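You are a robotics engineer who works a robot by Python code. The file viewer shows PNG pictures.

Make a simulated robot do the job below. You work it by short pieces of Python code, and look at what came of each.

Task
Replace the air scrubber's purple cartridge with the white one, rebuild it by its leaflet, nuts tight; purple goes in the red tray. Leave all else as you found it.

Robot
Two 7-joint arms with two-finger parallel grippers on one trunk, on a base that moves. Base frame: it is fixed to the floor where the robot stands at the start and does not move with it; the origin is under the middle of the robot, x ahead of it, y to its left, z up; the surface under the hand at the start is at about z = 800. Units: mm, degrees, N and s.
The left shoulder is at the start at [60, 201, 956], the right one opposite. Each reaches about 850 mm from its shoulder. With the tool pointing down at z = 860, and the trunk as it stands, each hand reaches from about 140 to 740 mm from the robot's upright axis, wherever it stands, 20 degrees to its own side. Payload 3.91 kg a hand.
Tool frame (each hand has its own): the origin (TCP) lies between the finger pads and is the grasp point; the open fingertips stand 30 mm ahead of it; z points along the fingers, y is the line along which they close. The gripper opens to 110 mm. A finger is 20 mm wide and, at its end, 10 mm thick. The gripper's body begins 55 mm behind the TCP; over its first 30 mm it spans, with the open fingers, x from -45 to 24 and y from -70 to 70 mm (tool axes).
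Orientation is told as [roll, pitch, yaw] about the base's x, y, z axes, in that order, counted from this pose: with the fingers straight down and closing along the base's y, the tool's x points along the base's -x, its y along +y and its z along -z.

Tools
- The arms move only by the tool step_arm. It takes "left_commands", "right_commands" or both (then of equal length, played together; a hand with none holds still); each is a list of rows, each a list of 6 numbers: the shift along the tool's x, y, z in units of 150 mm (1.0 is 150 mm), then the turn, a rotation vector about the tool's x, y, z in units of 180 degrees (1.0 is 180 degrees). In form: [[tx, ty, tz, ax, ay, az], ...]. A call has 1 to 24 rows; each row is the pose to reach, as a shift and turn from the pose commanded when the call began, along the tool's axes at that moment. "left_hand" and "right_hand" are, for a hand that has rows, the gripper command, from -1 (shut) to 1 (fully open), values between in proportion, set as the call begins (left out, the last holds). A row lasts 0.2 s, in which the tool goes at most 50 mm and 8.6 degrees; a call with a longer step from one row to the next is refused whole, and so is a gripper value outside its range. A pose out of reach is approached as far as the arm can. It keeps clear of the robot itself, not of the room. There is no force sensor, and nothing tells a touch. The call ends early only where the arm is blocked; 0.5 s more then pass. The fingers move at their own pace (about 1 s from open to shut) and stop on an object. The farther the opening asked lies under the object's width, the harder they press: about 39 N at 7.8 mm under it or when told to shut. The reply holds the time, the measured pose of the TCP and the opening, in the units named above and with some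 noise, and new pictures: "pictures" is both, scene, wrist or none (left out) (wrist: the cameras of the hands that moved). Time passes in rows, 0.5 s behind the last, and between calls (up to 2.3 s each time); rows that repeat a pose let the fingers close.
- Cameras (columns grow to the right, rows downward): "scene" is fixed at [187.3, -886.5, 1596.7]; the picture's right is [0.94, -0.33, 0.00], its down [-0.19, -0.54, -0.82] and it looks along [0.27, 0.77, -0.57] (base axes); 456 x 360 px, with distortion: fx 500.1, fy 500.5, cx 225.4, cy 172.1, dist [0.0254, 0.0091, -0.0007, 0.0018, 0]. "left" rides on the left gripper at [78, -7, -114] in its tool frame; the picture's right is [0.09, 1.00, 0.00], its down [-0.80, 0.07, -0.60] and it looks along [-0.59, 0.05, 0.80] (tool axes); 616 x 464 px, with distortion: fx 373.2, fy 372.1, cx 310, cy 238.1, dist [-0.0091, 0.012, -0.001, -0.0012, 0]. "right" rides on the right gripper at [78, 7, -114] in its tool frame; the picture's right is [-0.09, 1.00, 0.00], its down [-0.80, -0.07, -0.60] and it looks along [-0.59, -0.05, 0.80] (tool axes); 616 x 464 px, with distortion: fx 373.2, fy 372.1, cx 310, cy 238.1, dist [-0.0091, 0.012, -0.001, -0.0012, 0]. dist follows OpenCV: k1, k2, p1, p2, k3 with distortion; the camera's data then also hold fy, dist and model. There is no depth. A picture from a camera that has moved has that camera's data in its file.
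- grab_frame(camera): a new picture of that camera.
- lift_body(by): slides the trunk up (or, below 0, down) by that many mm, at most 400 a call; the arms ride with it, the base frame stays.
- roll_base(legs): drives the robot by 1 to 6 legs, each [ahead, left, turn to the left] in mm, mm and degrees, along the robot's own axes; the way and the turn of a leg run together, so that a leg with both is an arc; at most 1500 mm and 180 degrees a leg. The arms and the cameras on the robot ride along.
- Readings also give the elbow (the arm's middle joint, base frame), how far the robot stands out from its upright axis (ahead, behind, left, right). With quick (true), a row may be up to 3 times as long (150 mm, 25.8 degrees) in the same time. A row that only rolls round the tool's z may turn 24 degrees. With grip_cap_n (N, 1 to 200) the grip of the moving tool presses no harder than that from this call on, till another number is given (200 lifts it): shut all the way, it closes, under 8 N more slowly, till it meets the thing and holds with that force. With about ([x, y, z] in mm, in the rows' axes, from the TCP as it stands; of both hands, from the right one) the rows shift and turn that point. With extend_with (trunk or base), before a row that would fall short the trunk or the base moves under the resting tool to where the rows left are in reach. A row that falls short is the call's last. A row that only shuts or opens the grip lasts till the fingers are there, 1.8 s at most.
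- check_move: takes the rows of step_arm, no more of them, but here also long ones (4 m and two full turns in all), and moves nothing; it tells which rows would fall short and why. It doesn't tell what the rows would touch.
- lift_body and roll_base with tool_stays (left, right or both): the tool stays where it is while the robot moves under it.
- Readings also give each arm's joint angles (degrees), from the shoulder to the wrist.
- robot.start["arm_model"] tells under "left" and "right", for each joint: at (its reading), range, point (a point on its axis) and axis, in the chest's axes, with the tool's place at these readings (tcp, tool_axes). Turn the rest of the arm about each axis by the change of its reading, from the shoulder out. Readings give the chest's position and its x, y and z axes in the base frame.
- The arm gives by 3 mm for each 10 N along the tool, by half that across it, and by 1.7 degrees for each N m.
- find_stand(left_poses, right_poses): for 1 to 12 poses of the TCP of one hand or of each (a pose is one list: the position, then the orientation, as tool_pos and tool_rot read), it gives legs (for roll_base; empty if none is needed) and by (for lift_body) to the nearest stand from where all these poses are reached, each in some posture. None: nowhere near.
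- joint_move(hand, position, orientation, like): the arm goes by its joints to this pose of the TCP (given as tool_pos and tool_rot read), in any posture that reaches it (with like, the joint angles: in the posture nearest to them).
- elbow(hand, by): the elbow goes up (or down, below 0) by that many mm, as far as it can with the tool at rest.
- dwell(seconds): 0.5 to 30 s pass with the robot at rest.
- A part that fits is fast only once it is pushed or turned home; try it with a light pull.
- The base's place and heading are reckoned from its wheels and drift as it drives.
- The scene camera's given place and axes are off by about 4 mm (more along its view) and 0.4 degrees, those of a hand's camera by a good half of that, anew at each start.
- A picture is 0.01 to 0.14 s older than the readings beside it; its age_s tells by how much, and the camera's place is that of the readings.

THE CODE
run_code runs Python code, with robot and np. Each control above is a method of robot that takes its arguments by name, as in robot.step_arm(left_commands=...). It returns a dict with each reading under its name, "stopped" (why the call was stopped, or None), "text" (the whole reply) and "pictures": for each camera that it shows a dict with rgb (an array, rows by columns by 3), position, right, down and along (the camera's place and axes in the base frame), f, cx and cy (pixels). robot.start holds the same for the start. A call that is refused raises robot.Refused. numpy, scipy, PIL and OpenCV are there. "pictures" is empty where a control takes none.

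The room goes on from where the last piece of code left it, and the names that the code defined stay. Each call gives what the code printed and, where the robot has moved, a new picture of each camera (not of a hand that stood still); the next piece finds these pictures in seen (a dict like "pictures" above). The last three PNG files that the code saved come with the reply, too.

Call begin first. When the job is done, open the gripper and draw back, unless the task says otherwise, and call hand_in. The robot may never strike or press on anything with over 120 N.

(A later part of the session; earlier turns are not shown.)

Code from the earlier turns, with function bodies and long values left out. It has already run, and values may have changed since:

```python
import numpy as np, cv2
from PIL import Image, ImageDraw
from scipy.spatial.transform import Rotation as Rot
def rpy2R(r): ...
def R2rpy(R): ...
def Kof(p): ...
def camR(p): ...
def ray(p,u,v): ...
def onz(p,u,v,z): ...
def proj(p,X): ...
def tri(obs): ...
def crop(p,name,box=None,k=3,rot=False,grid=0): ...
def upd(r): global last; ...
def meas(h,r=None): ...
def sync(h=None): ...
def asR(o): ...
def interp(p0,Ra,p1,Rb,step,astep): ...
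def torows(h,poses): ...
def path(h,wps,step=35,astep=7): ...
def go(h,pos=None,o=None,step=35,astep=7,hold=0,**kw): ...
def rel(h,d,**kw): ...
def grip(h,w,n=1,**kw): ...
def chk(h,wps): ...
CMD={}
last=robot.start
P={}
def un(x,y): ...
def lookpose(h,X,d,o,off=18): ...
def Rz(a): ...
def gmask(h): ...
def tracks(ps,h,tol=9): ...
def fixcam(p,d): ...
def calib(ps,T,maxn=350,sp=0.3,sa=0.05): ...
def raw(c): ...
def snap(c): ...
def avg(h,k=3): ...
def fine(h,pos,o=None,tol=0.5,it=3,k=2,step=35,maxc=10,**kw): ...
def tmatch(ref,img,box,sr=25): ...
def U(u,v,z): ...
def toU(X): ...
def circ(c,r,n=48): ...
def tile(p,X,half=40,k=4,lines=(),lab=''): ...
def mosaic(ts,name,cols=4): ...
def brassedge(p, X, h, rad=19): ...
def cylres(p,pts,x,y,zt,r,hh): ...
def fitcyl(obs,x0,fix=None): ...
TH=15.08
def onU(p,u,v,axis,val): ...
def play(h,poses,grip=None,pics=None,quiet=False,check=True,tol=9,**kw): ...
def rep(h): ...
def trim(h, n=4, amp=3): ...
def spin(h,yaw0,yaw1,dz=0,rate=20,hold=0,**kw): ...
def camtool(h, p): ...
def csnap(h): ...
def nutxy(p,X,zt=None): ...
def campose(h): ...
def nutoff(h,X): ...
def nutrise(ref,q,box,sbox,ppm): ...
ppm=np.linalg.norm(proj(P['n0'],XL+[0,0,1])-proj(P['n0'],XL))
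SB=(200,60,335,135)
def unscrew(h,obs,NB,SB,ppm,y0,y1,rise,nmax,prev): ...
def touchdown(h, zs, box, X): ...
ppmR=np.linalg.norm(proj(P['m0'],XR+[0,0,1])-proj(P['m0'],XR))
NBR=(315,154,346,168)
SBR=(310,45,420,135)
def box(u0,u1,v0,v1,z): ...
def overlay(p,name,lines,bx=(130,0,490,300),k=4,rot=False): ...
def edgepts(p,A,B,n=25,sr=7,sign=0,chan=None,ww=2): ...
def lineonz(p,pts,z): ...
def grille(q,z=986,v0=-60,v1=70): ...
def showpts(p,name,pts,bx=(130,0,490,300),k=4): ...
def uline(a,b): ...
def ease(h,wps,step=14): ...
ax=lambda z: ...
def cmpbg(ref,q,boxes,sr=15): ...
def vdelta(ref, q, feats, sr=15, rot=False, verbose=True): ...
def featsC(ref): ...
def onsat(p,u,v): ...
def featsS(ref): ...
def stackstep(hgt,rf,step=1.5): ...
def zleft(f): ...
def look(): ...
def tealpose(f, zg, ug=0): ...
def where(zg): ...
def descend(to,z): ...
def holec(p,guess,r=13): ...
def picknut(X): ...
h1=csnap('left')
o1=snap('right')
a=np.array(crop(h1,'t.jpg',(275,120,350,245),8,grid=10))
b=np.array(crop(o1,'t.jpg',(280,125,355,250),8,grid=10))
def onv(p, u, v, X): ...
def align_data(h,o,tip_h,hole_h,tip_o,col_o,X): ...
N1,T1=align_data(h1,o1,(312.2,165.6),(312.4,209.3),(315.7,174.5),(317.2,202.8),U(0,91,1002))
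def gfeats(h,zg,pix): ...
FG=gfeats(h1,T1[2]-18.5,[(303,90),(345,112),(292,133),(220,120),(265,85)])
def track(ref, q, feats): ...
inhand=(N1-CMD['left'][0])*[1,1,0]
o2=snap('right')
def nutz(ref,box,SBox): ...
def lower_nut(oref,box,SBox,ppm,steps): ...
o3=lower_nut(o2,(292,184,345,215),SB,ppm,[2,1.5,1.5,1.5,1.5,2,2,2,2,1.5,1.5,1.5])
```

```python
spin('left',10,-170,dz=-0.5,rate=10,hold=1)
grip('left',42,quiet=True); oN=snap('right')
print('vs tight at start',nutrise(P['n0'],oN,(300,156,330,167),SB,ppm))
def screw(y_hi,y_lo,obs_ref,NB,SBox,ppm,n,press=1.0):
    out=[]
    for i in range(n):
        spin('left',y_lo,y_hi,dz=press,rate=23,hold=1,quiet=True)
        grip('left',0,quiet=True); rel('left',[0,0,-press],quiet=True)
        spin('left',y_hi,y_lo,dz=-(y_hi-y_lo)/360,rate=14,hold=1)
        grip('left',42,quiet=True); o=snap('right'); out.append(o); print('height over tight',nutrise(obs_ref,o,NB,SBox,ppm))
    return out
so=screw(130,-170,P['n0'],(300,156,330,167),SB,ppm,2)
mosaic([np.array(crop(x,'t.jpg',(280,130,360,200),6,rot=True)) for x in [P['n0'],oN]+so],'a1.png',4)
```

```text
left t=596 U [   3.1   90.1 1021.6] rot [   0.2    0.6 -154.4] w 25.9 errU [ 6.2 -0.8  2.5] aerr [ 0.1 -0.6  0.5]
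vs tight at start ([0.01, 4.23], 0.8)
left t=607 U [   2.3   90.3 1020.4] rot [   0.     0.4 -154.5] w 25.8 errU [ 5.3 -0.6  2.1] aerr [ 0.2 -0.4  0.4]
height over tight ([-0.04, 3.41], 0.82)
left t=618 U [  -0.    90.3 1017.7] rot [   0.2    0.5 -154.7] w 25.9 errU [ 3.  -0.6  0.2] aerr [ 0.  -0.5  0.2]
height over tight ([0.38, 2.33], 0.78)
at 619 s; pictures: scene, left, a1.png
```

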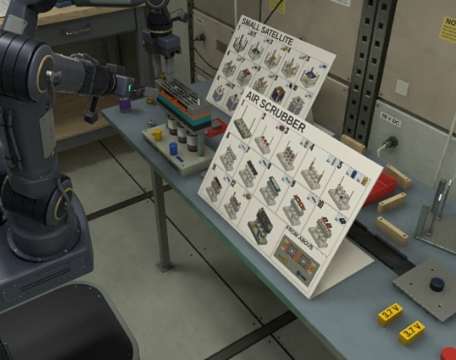

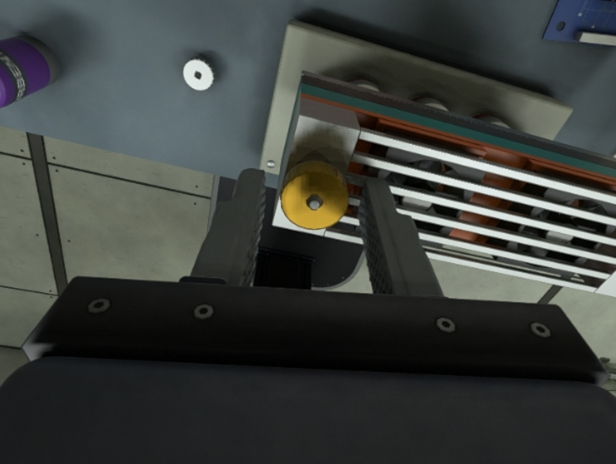

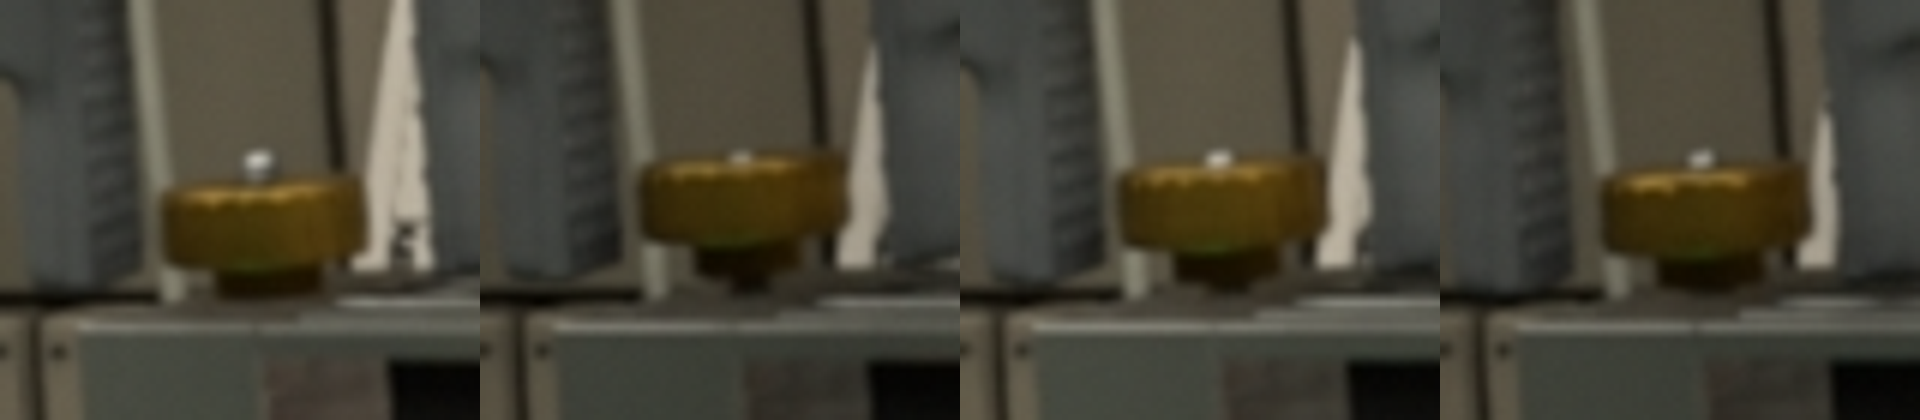

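```python
rel('left',U(2.2,0,0)-U(0,0,0)+[0,0,1.5],quiet=True)
y=-170; ts=[]
for y1 in (-170,-70,30,130):
    if y1!=y: spin('left',y,y1,rate=23,hold=2,quiet=True); y=y1
    q=csnap('left'); ax=np.r_[CMD['left'][0][:2],1001.6]; ts.append(tile(q,ax,half=45,lines=[circ(ax,14),[ax+[0,0,1]]])); print(y,toU(meas('left')[0]),toU(CMD['left'][0]))
mosaic(ts,'a1.png',4)
```

```text
-170 [   0.3   90.5 1019.8] [  -0.8   90.9 1019. ]
-70 [   2.9   89.9 1019.8] [  -0.8   90.9 1019. ]
30 [   0.3   91.3 1018.3] [  -0.8   90.9 1019. ]
130 [  -0.4   90.7 1018.9] [  -0.8   90.9 1019. ]
at 624 s; pictures: scene, left, a1.png
```

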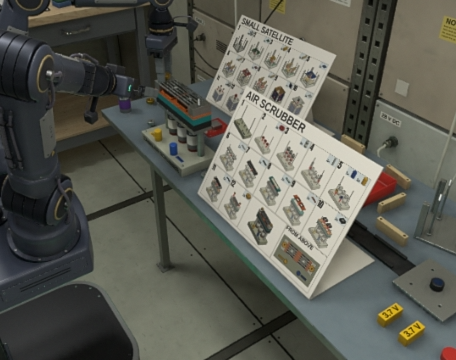

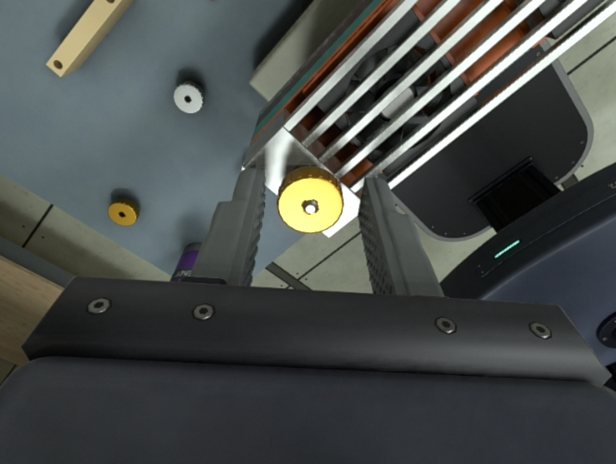

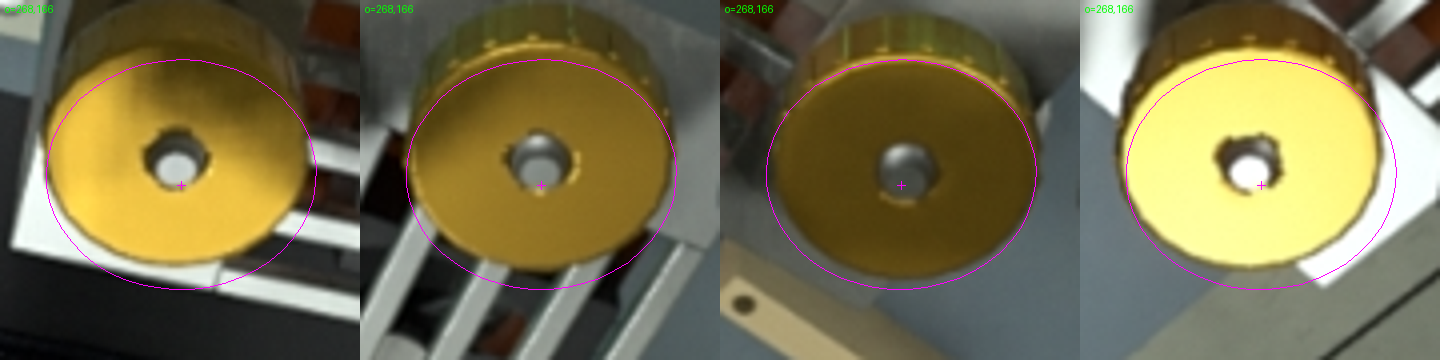

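```python
rel('left',U(0.5,0.3,0)-U(0,0,0)+[0,0,-0.8],quiet=True)
grip('left',0,quiet=True); spin('left',130,-170,dz=-0.83,rate=14,hold=1); grip('left',42,quiet=True); o=snap('right'); print(nutrise(P['n0'],o,(300,156,330,167),SB,ppm))
so=[o]+screw(130,-170,P['n0'],(300,156,330,167),SB,ppm,1,press=0.0)
mosaic([np.array(crop(x,'t.jpg',(280,130,360,200),6,rot=True)) for x in [P['n0']]+so],'a1.png',3)
```

```text
left t=631 U [   1.1   91.2 1018.1] rot [   0.     0.1 -154.8] w 26.8 errU [ 1.4 -0.   0.8] aerr [ 0.  -0.1  0.1]
([0.41, 1.4], 0.87)
left t=642 U [   1.7   89.6 1017.1] rot [  -0.1    0.  -154.9] w 27.0 errU [ 2.  -1.6  0.6] aerr [0.1 0.  0. ]
height over tight ([0.38, 0.73], 0.91)
at 643 s; pictures: scene, left, a1.png
```

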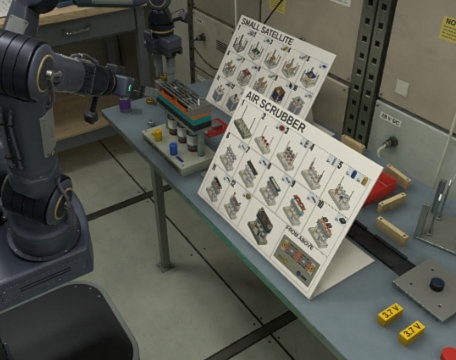

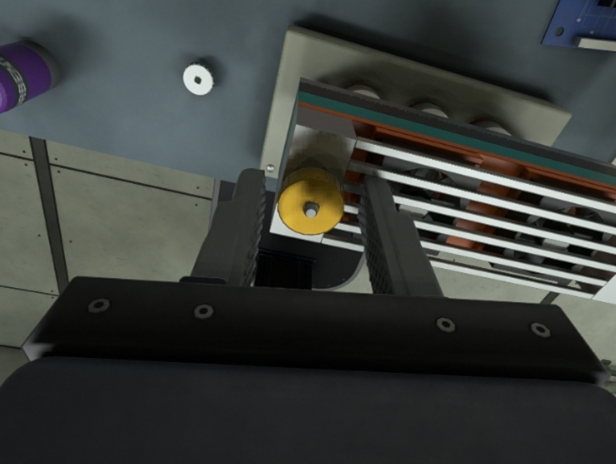

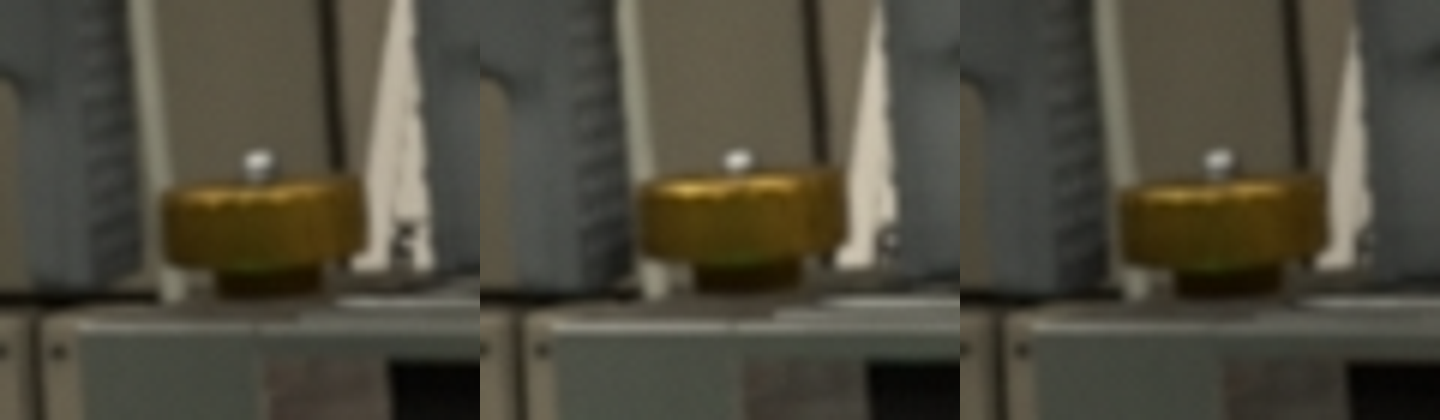

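```python
def rimstrip(q):
    im=Image.fromarray(q['rgb']).crop((280,168,346,200)).resize((264,128),Image.BICUBIC); return im
def tighten(y0,y1,st=10,stop=True):
    y=y0; strips=[]; hi=0
    while y>y1+0.1:
        spin('left',y,y-st,dz=-st/360,rate=5,hold=1,quiet=True); y-=st
        p,R=meas('left'); a=np.degrees(Rot.from_matrix(R@CMD['left'][1].T).as_rotvec())[2]; im=rimstrip(raw('left'))
        ImageDraw.Draw(im).text((3,3),'%d lag %.1f w %.1f'%(y,a,last['left_width']),fill=(0,255,0)); strips.append(np.array(im))
        print(y,'%.1f'%a,end=' | ')
        hi=hi+1 if a>0.8 else 0
        if stop and (hi>=3 or a>3): break
    mosaic(strips,'a1.png',6); return y
spin('left',-170,130,dz=0.5,rate=23,hold=1,quiet=True); grip('left',0)
y=tighten(130,-170)
o=snap('right'); print(tmatch(P['n0']['rgb'],o['rgb'],SB,8),tmatch(so[-1]['rgb'],o['rgb'],SB,8))
```

```text
left t=647 U [  -0.2   91.3 1016.7] rot [  0.    0.1 145.2] w 25.7 errU [ 0.2  0.1 -0.3] aerr [-0.1 -0.1  0.1]
120 0.3 | 110 0.3 | 100 0.1 | 90 0.1 | 80 -0.1 | 70 0.2 | 60 0.2 | 50 0.2 | 40 0.3 | 30 0.3 | 20 0.4 | 10 0.3 | 0 0.2 | -10 0.5 | -20 0.0 | -30 0.3 | -40 0.5 | -50 0.4 | -60 0.4 | -70 0.3 | -80 0.7 | -90 0.7 | -100 0.2 | -110 -0.3 | -120 1.0 | -130 0.4 | -140 0.2 | -150 0.3 | -160 0.9 | -170 0.0 | (array([-1.7, -1.3]), np.float32(0.98412246)) (array([-1.1, -0.7]), np.float32(0.9851366))
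at 669 s; pictures: scene, left, a1.png
```

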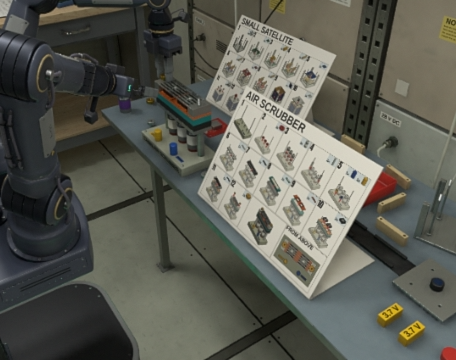

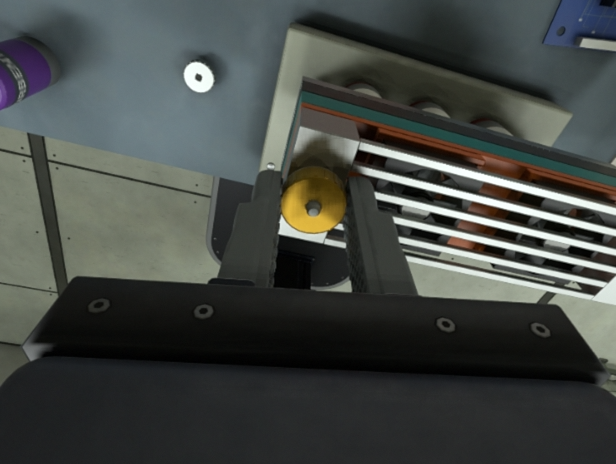

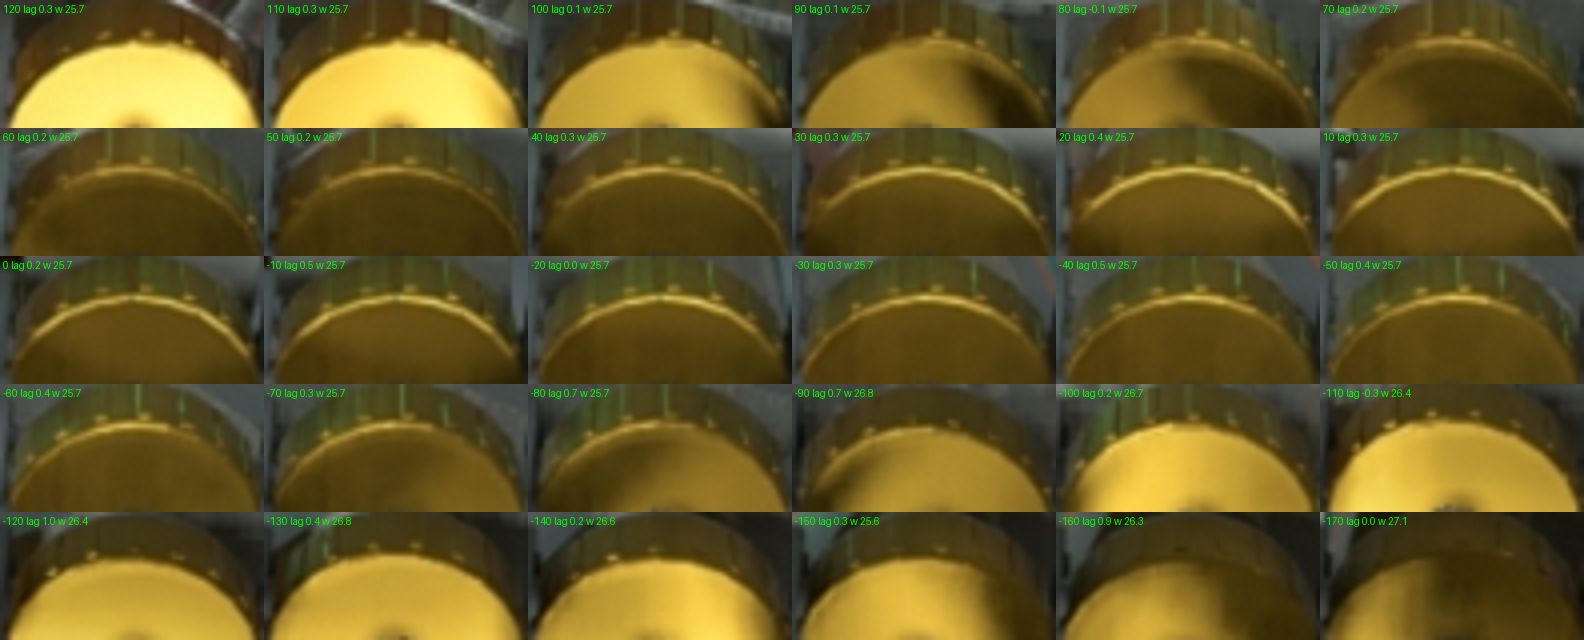

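```python
grip('left',44,n=2,quiet=True); o=snap('right'); print('height vs original',nutrise(P['n0'],o,(300,156,330,167),SB,ppm),'stack',tmatch(so[-1]['rgb'],o['rgb'],SB,8),'bg',tmatch(so[-1]['rgb'],o['rgb'],(360,70,440,130),8))
mosaic([np.array(crop(x,'t.jpg',(280,130,360,200),8,rot=True)) for x in [P['n0'],o]],'a1.png',2)
rel('left',[0,0,50],step=10,quiet=True); spin('left',-170,0,rate=23,quiet=True)
go('right',U(-165,-150,1032),[0,-60,TH+15],hold=1,quiet=True)
go('left',U(45,310,1060),[0,0,TH],quiet=True)
go('left',U(45,310,892),hold=2)
q=picknut(U(46,311,815.3))
```

```text
height vs original ([0.29, 0.97], 0.9) stack (array([-0.6, -0.7]), np.float32(0.98343503)) bg (array([ 0., -0.]), np.float32(0.99688363))
left t=680 U [ 44.  309.9 893.2] rot [-0.2  0.1 15. ] w 43.9 errU [-1.  -0.1  1.2] aerr [-0.2  0.  -0.1]
[ 47.6 311.8 815.3]
[315.4 209.1] (np.float64(15.5), np.float64(13.166666666666666)) [-0.2  1.2  0. ] [ 47.5 309.8 832.9]
[314.  209.8] (np.float64(15.333333333333334), np.float64(12.833333333333334)) [0.2 0.6 0. ] [ 46.8 310.7 833.4]
[312.  207.8] (np.float64(15.666666666666666), np.float64(13.0)) [-0.7 -0.3  0. ] [ 48.4 311.6 833. ]
[312.3 208.2] (np.float64(15.666666666666666), np.float64(13.0)) [-0.5 -0.1  0. ] [ 47.9 311.6 833.5]
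at 684 s; pictures: scene, right, left, a1.png
```

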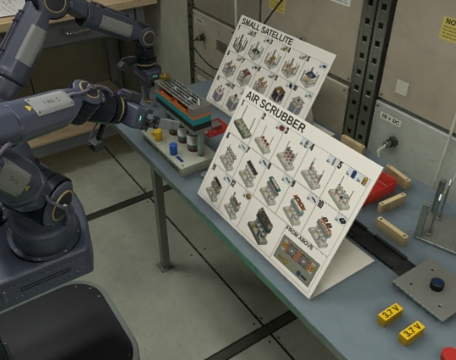

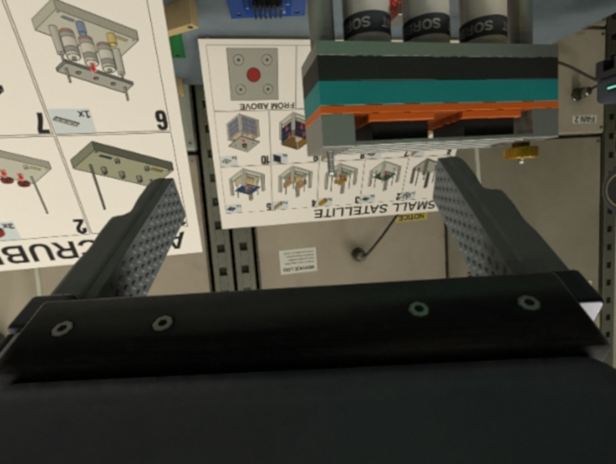

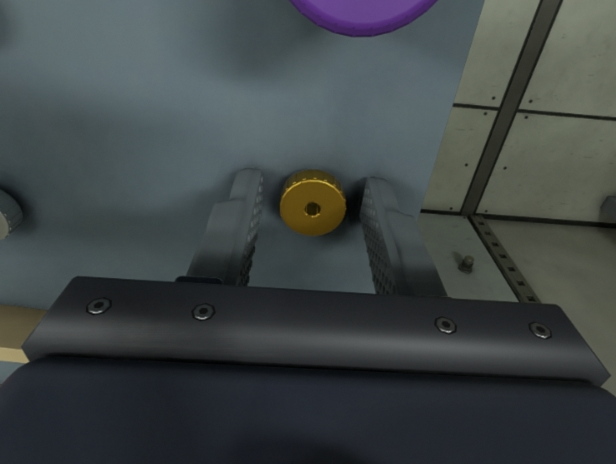

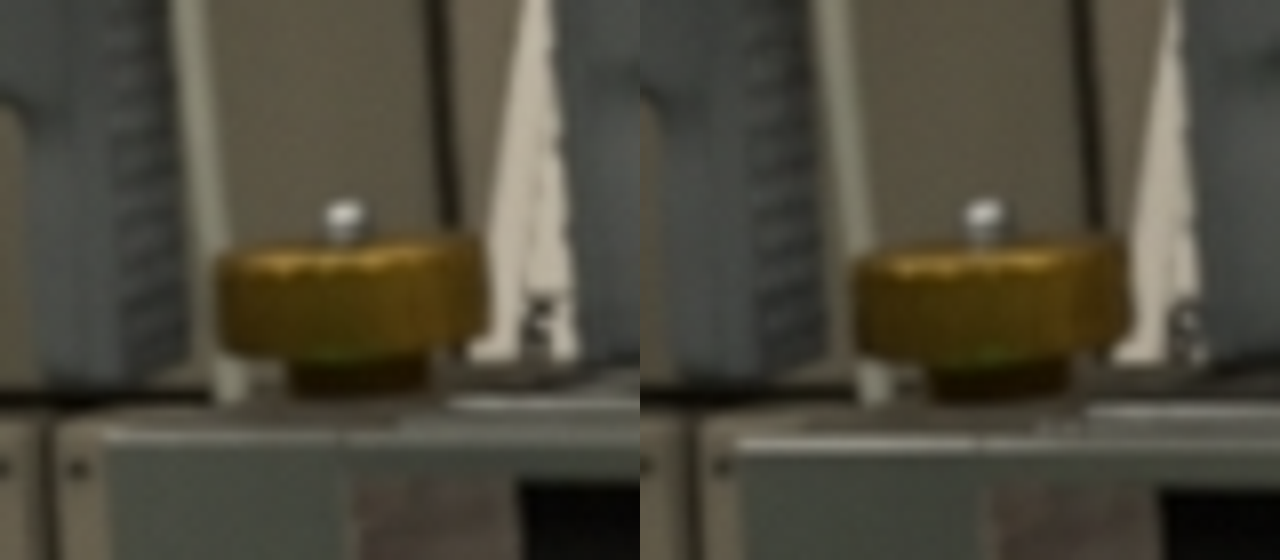

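```python
o=snap('right'); r0=P['rodR_obs']
print('static',cmpbg(r0,o,[(215,40,295,130),(40,10,170,130),(345,0,395,38),(460,0,530,38),(322,155,340,180)],8))
print('stack',cmpbg(r0,o,[(300,42,360,145),(400,42,470,135),(520,45,565,135)],8))
mosaic([np.array(crop(x,'t.jpg',(285,10,585,190),5,rot=True)) for x in [r0,o]],'a1.png',1)
```

```text
static [([-0.6, 0.8], 0.97), ([-1.8, -0.4], 0.98), ([-0.2, 0.0], 0.99), ([-0.1, 0.7], 0.98), ([-0.7, 1.0], 0.95)]
stack [([-0.7, 0.7], 0.99), ([-0.3, 0.5], 0.96), ([0.1, 0.8], 0.96)]
at 684 s; pictures: a1.png
```

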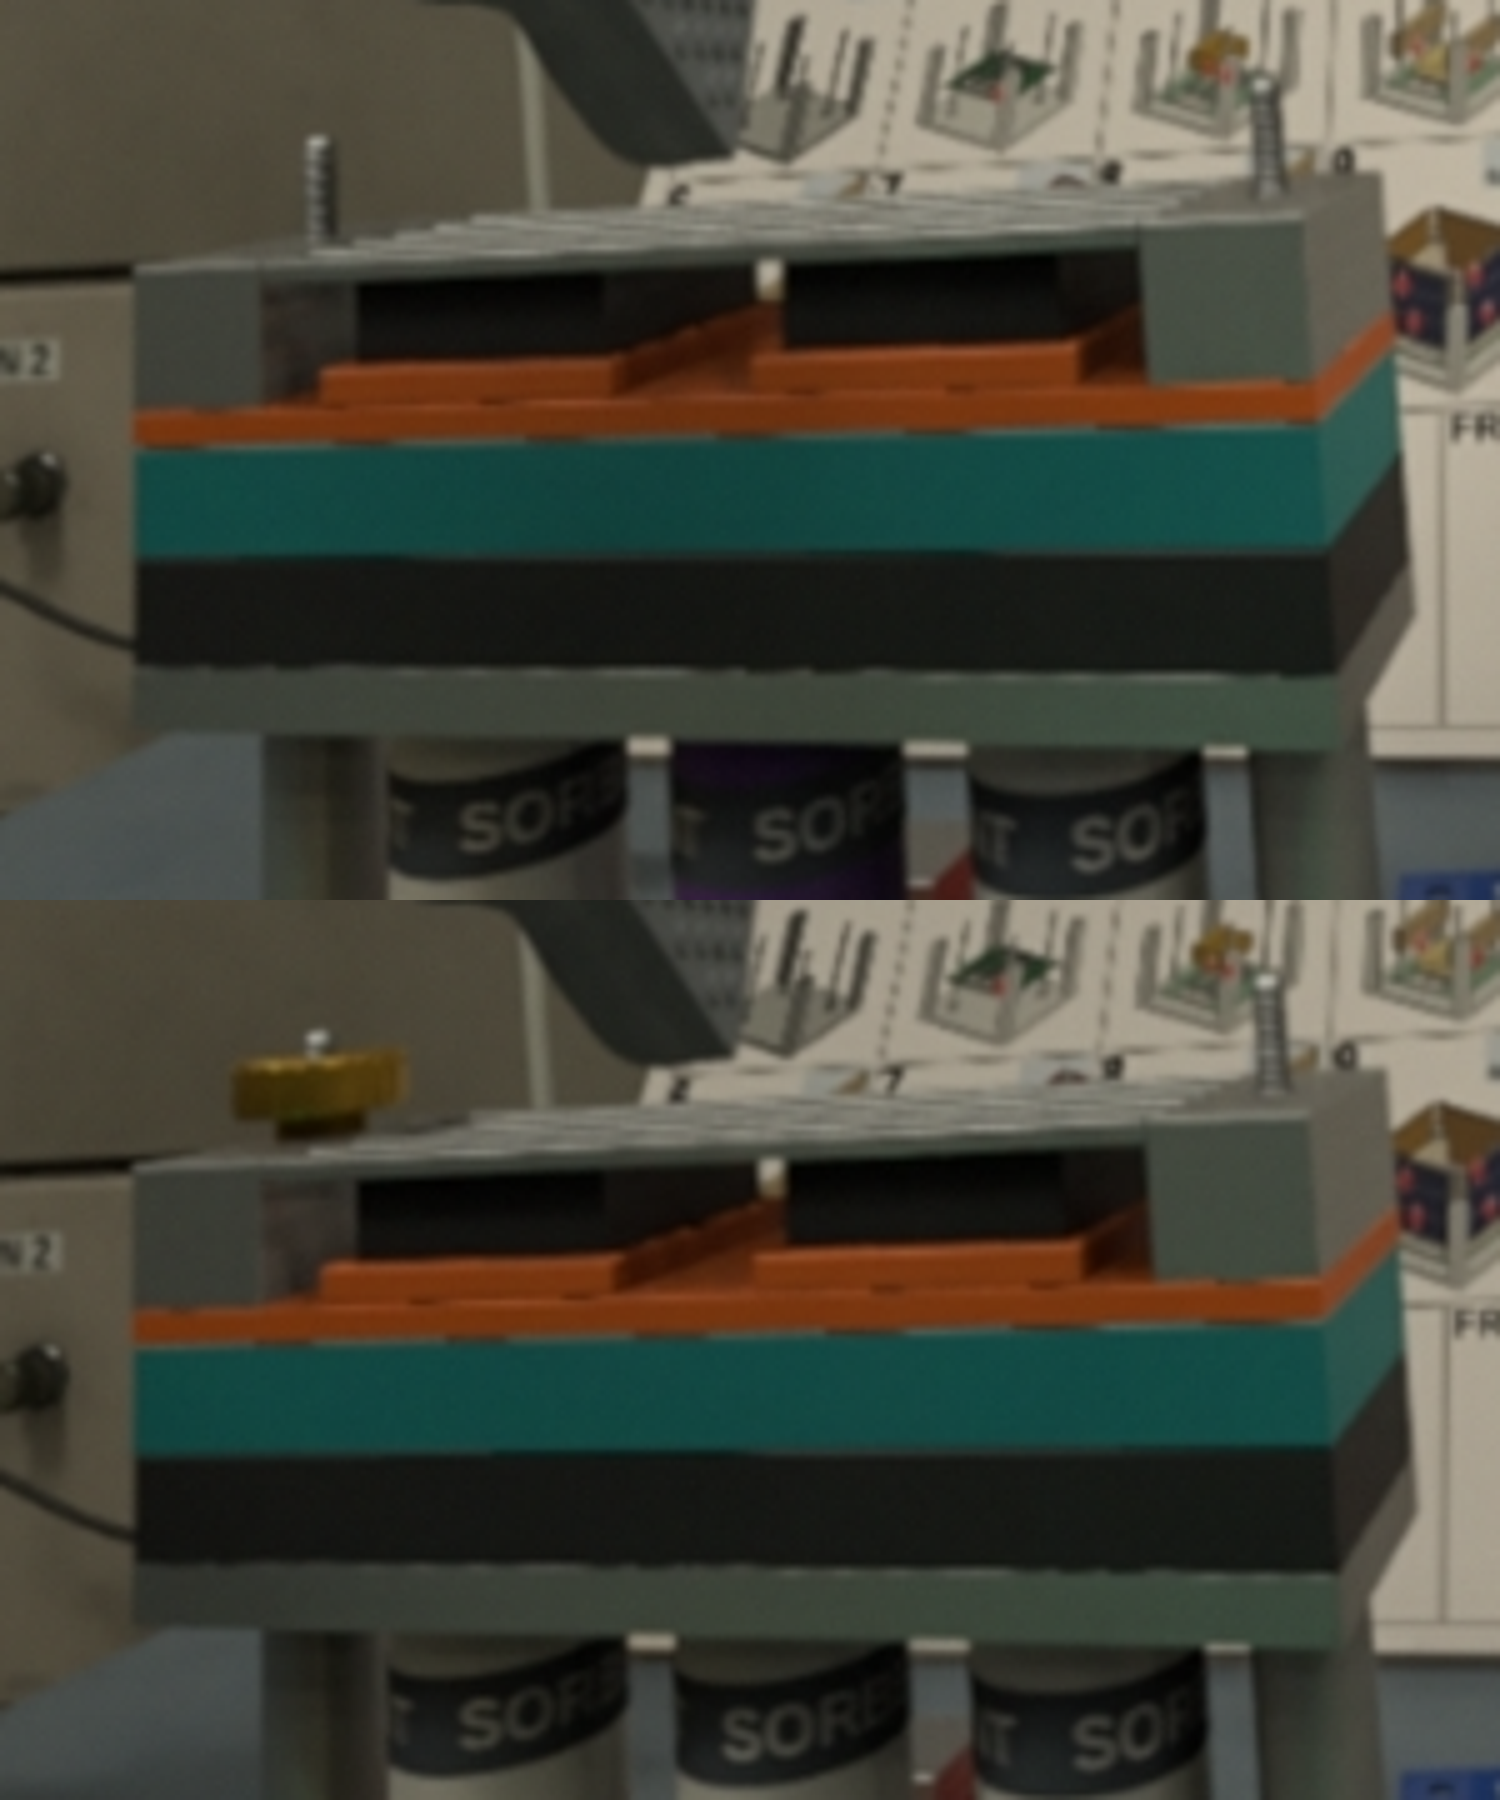

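```python
grip('left',0,n=1,grip_cap_n=12,quiet=True); grip('left',0,n=2,grip_cap_n=200)
rel('left',[0,0,25],step=8,quiet=True); go('left',U(45,300,1070),quiet=True)
go('left',U(0,-91,1075),[0,0,TH+10],quiet=True); go('left',U(0,-91,1061),step=8,hold=2)
h1=csnap('left'); o1=snap('right'); print(holec(h1,(312,209)))
a=np.array(crop(h1,'t.jpg',(275,120,350,245),8,grid=10)); b=np.array(crop(o1,'t.jpg',(295,125,370,250),8,grid=10)); mosaic([a,b],'a1.png',2)
```

```text
left t=686 U [ 47.6 312.1 833.7] rot [-0.2  0.2 15. ] w 25.8 errU [ 0.5 -0.8  0.5] aerr [-0.2  0.1 -0.1]
left t=693 U [   1.   -90.4 1062.8] rot [-0.3  0.1 25.1] w 25.7 errU [1.  0.6 1.8] aerr [-0.3 -0.   0. ]
(array([310.4, 209. ]), (np.float64(11.5), np.float64(13.0)))
at 693 s; pictures: scene, left, a1.png
```

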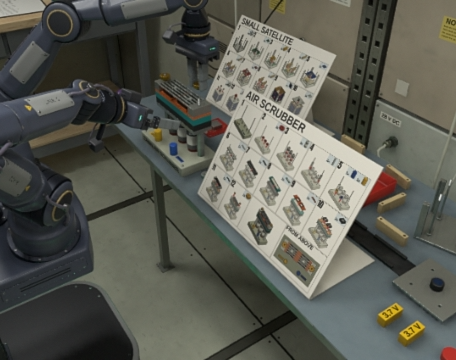

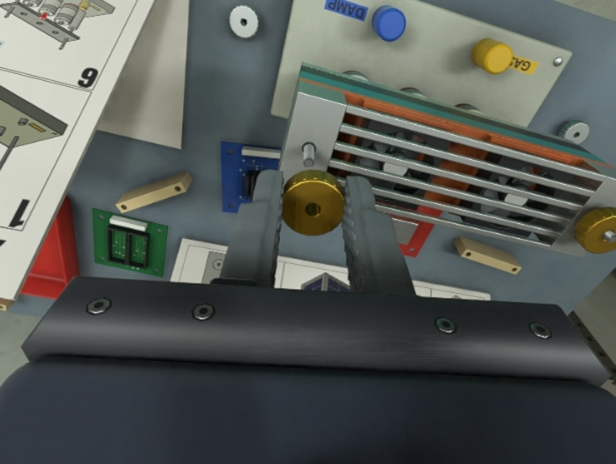

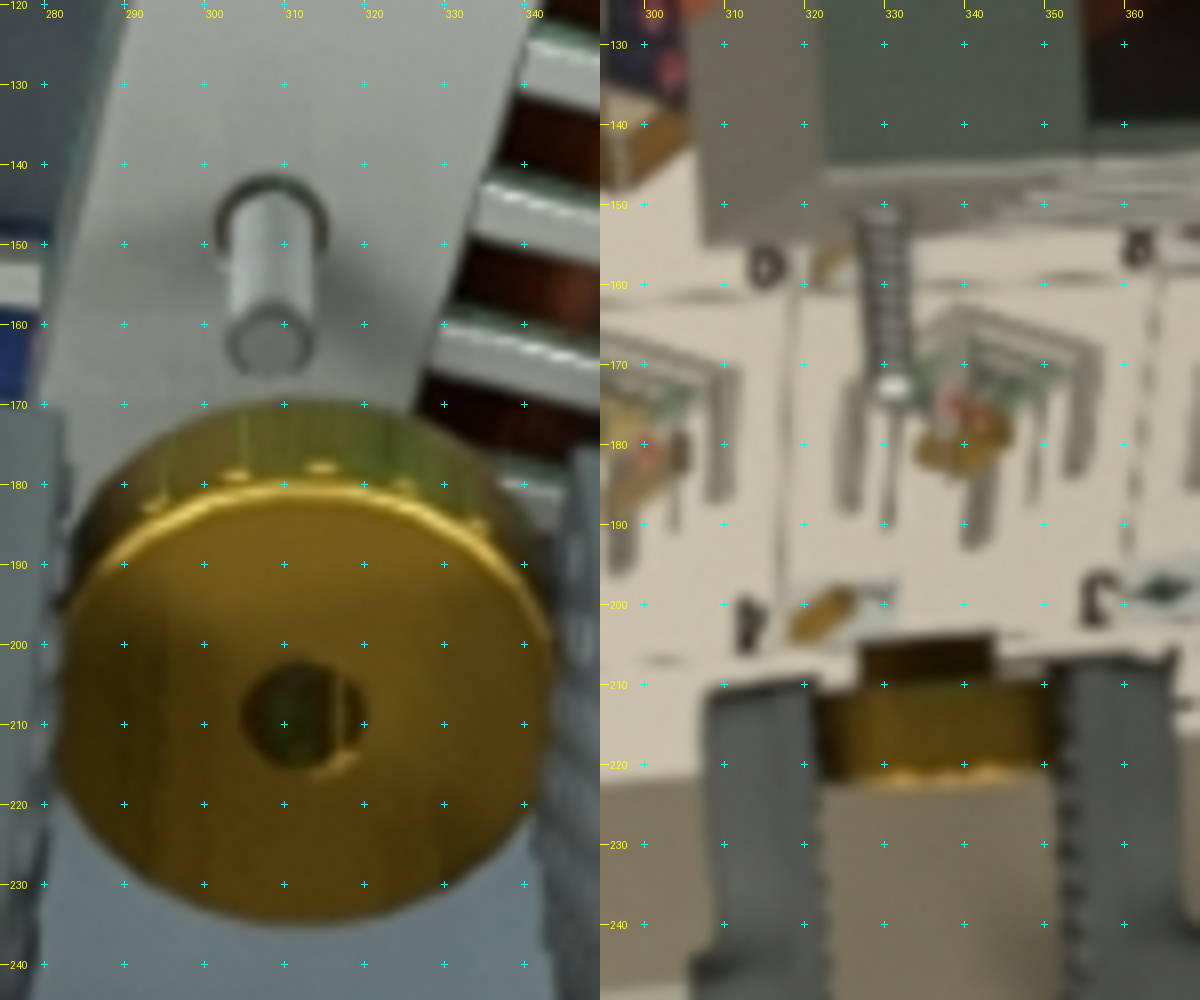

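```python
N1,T1=align_data(h1,o1,(308.3,162.6),(312.4,208.9),(331,175),(335.2,204.3),U(0,-91,1002))
FG=gfeats(h1,T1[2]-18.5,[(298,95),(346,104),(336,135),(420,125),(385,112)])
inhand=(N1-CMD['left'][0])*[1,1,0]
go('left',np.r_[T1[:2]-inhand[:2],T1[2]+33.1+2.5],step=5,hold=2)
for i in range(5):
    q=csnap('left'); d=track(h1,q,FG); e=(CMD['left'][0]+d+inhand-T1); print('nut-tip',toU(U(0,0,0)+e)[:2],'gap %.1f'%(e[2]-33.1))
    e[2]=0
    if np.linalg.norm(e)<0.5: break
    rel('left',-0.7*e,hold=2,quiet=True)
o2=snap('right'); mosaic([np.array(crop(o2,'t.jpg',(305,140,360,200),14,grid=10))],'a1.png',1)
```

```text
observer: gap 24.6 collar-tip [-0.5  1.8]
hand: nut-tip [1.9 2.3] tip [  -2.5  -93.6 1003.3]
left t=695 U [  -0.5  -93.8 1038.9] rot [-0.2  0.2 25.1] w 25.7 errU [ 1.4 -0.5  0. ] aerr [-0.3  0.1  0. ]
nut-tip [ 0.4 -1.1] gap 4.7
nut-tip [-0.6 -0.9] gap 5.4
nut-tip [1.7 0.5] gap 1.1
nut-tip [-1.3 -0.4] gap 7.0
nut-tip [1.  0.4] gap 1.0
at 699 s; pictures: scene, left, a1.png
```

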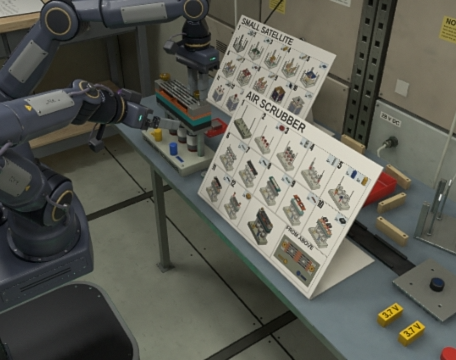

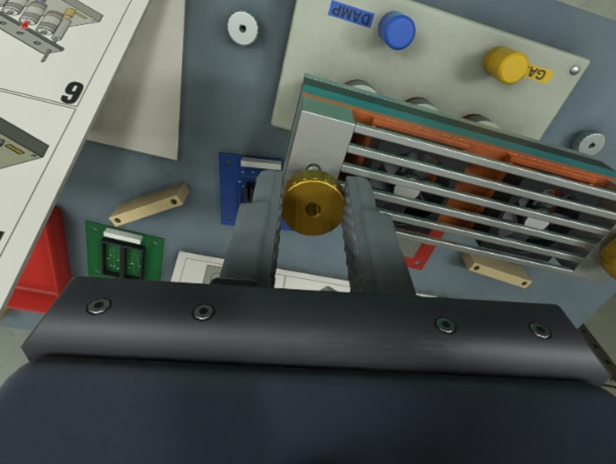

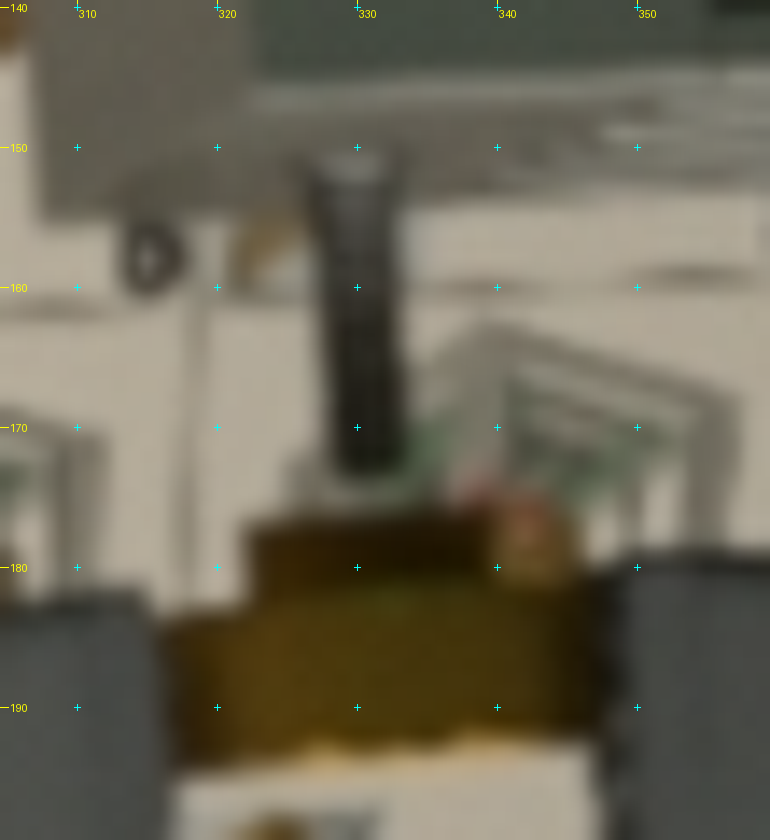

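```python
o3=lower_nut(o2,(305,183,358,200),SBR,ppmR,[1.5,1.5,1.5,1.5,2,2,2,2,1.5,1.5,1.5])
mosaic([np.array(crop(o3,'t.jpg',(305,140,360,200),12,rot=True)),np.array(crop(raw('left'),'t.jpg',(285,180,340,240),12))],'a1.png',2)
```

```text
cmd 1037.4 nut dz -1.2 lag 0.3 dx -0.7 0.97
cmd 1035.9 nut dz -2.5 lag 0.5 dx -0.0 0.96
cmd 1034.4 nut dz -4.5 lag -0.0 dx -0.3 0.93
cmd 1032.9 nut dz -5.9 lag 0.1 dx -0.3 0.92
cmd 1030.9 nut dz -7.9 lag 0.1 dx -0.1 0.91
cmd 1028.9 nut dz -9.1 lag 0.9 dx -0.0 0.92
cmd 1026.9 nut dz -11.0 lag 1.0 dx 0.8 0.87
cmd 1024.9 nut dz -14.1 lag -0.1 dx 0.7 0.82
cmd 1023.4 nut dz -14.7 lag 0.8 dx 0.6 0.83
cmd 1021.9 nut dz -16.5 lag 0.5 dx 0.4 0.82
cmd 1020.4 nut dz -17.2 lag 1.3 dx -0.1 0.79
at 706 s; pictures: scene, left, a1.png
```

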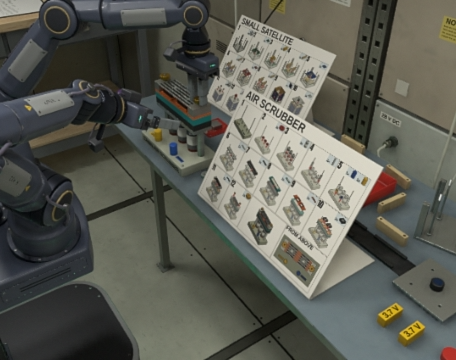

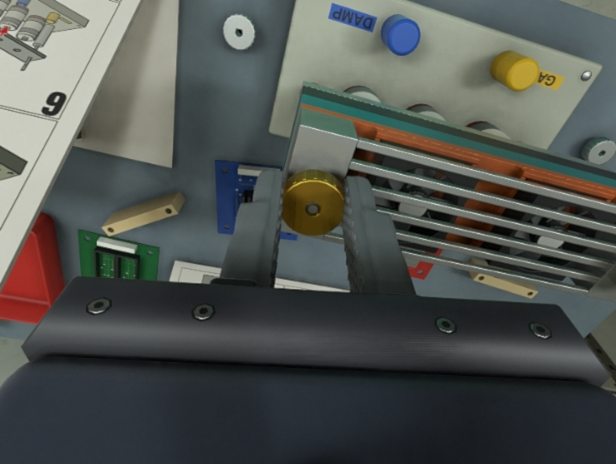

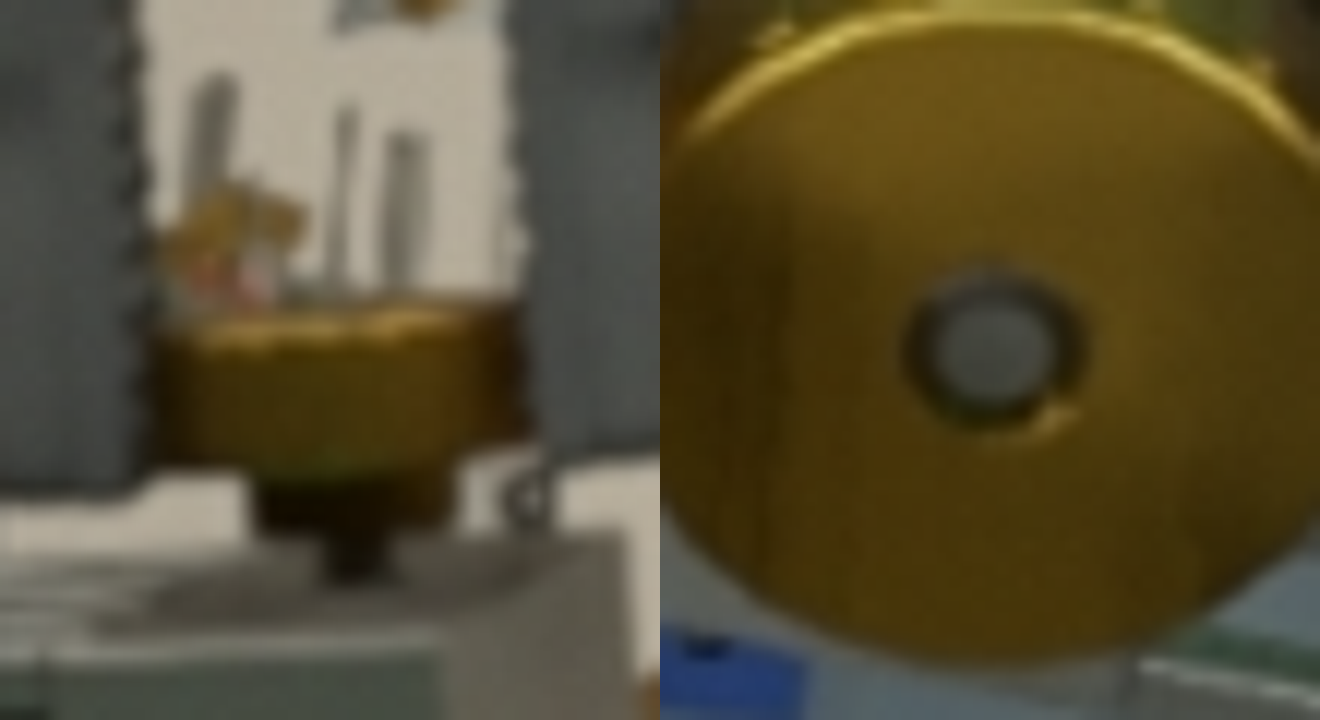

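```python
print(toU(CMD['left'][0]))
go('left',U(-1.3,-93,1019.6),quiet=True)
spin('left',10,-180,dz=-0.5,rate=10,hold=1)
grip('left',42,quiet=True); oN=snap('right'); print('height over tight',nutrise(P['m0'],oN,NBR,SBR,ppmR))
so=screw(60,-180,P['m0'],NBR,SBR,ppmR,1)
rel('left',[0,0,1.2],quiet=True)
so+=screw(60,-180,P['m0'],NBR,SBR,ppmR,2,press=0.0)
q=csnap('left'); ax=np.r_[CMD['left'][0][:2],1000.5]
mosaic([np.array(crop(x,'t.jpg',(295,130,370,205),5,rot=True)) for x in [P['m0'],oN]+so]+[np.array(crop(q,'t.jpg',(275,170,350,245),5))],'a1.png',3)
```

```text
[  -2.7  -92.2 1020.4]
left t=711 U [   1.3  -92.6 1022.3] rot [   0.     0.3 -164.8] w 25.7 errU [2.6 0.4 3.2] aerr [ 0.1 -0.3  0.1]
height over tight ([0.39, 3.48], 0.94)
left t=720 U [   1.3  -92.7 1018.7] rot [   0.     0.  -165.1] w 26.4 errU [2.6 0.3 0.3] aerr [ 0.   0.  -0.2]
height over tight ([0.5, 2.85], 0.92)
left t=731 U [   0.1  -93.8 1019.5] rot [   0.     0.  -165.1] w 26.7 errU [ 1.4 -0.8  0.5] aerr [ 0.   0.  -0.2]
height over tight ([0.39, 2.19], 0.93)
left t=740 U [   1.4  -94.  1019.2] rot [  -0.1    0.1 -165.1] w 25.6 errU [ 2.7 -1.   0.9] aerr [ 0.1 -0.1 -0.2]
height over tight ([0.35, 1.43], 0.95)
at 741 s; pictures: scene, left, a1.png
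```

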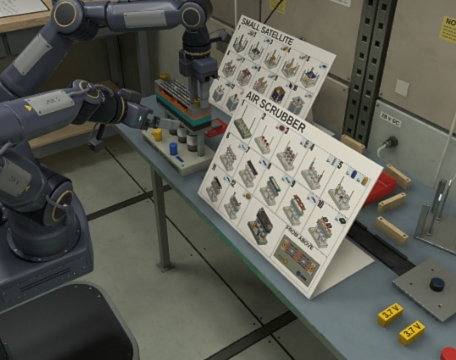

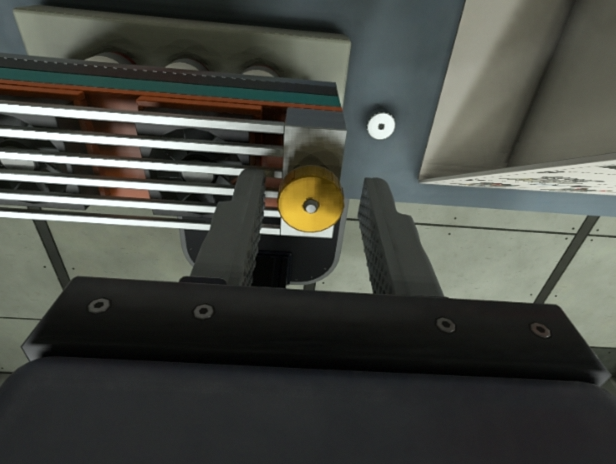

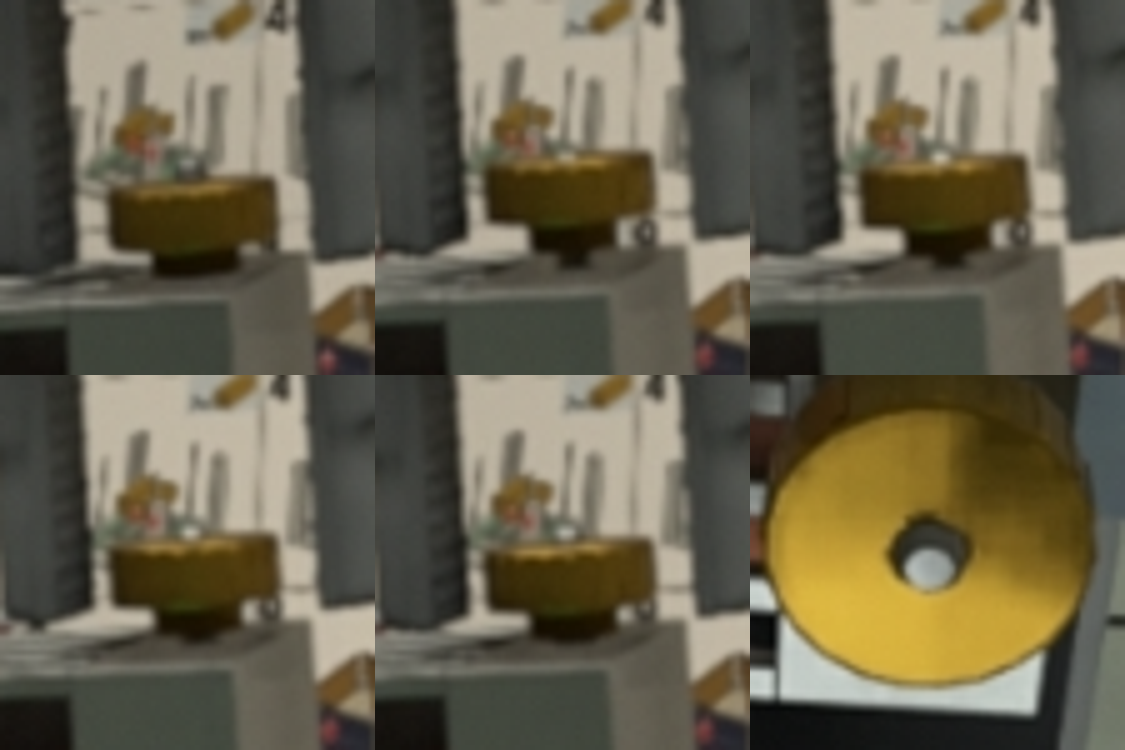

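```python
rel('left',[0,0,-0.5],quiet=True)
so=screw(60,-180,P['m0'],NBR,SBR,ppmR,1,press=0.0)
spin('left',-180,60,dz=0.3,rate=23,hold=1,quiet=True); grip('left',0)
y=tighten(60,-180)
```

```text
left t=750 U [   0.6  -92.3 1016.4] rot [   0.     0.2 -165.2] w 26.5 errU [ 1.9  0.7 -0.7] aerr [ 0.1 -0.2 -0.3]
height over tight ([0.26, 0.68], 0.96)
left t=755 U [  -0.7  -95.  1018.2] rot [ 0.3  0.4 75.1] w 26.5 errU [ 0.6 -2.   0.8] aerr [-0.3  0.4  0. ]
50 -0.2 | 40 0.0 | 30 -0.1 | 20 0.3 | 10 0.0 | 0 0.0 | -10 0.2 | -20 0.1 | -30 0.1 | -40 0.3 | -50 0.4 | -60 0.1 | -70 0.3 | -80 0.4 | -90 0.3 | -100 -0.1 | -110 0.4 | -120 0.2 | -130 0.2 | -140 0.4 | -150 0.2 | -160 0.0 | -170 0.4 | -180 0.5 |
at 773 s; pictures: scene, left, a1.png
```

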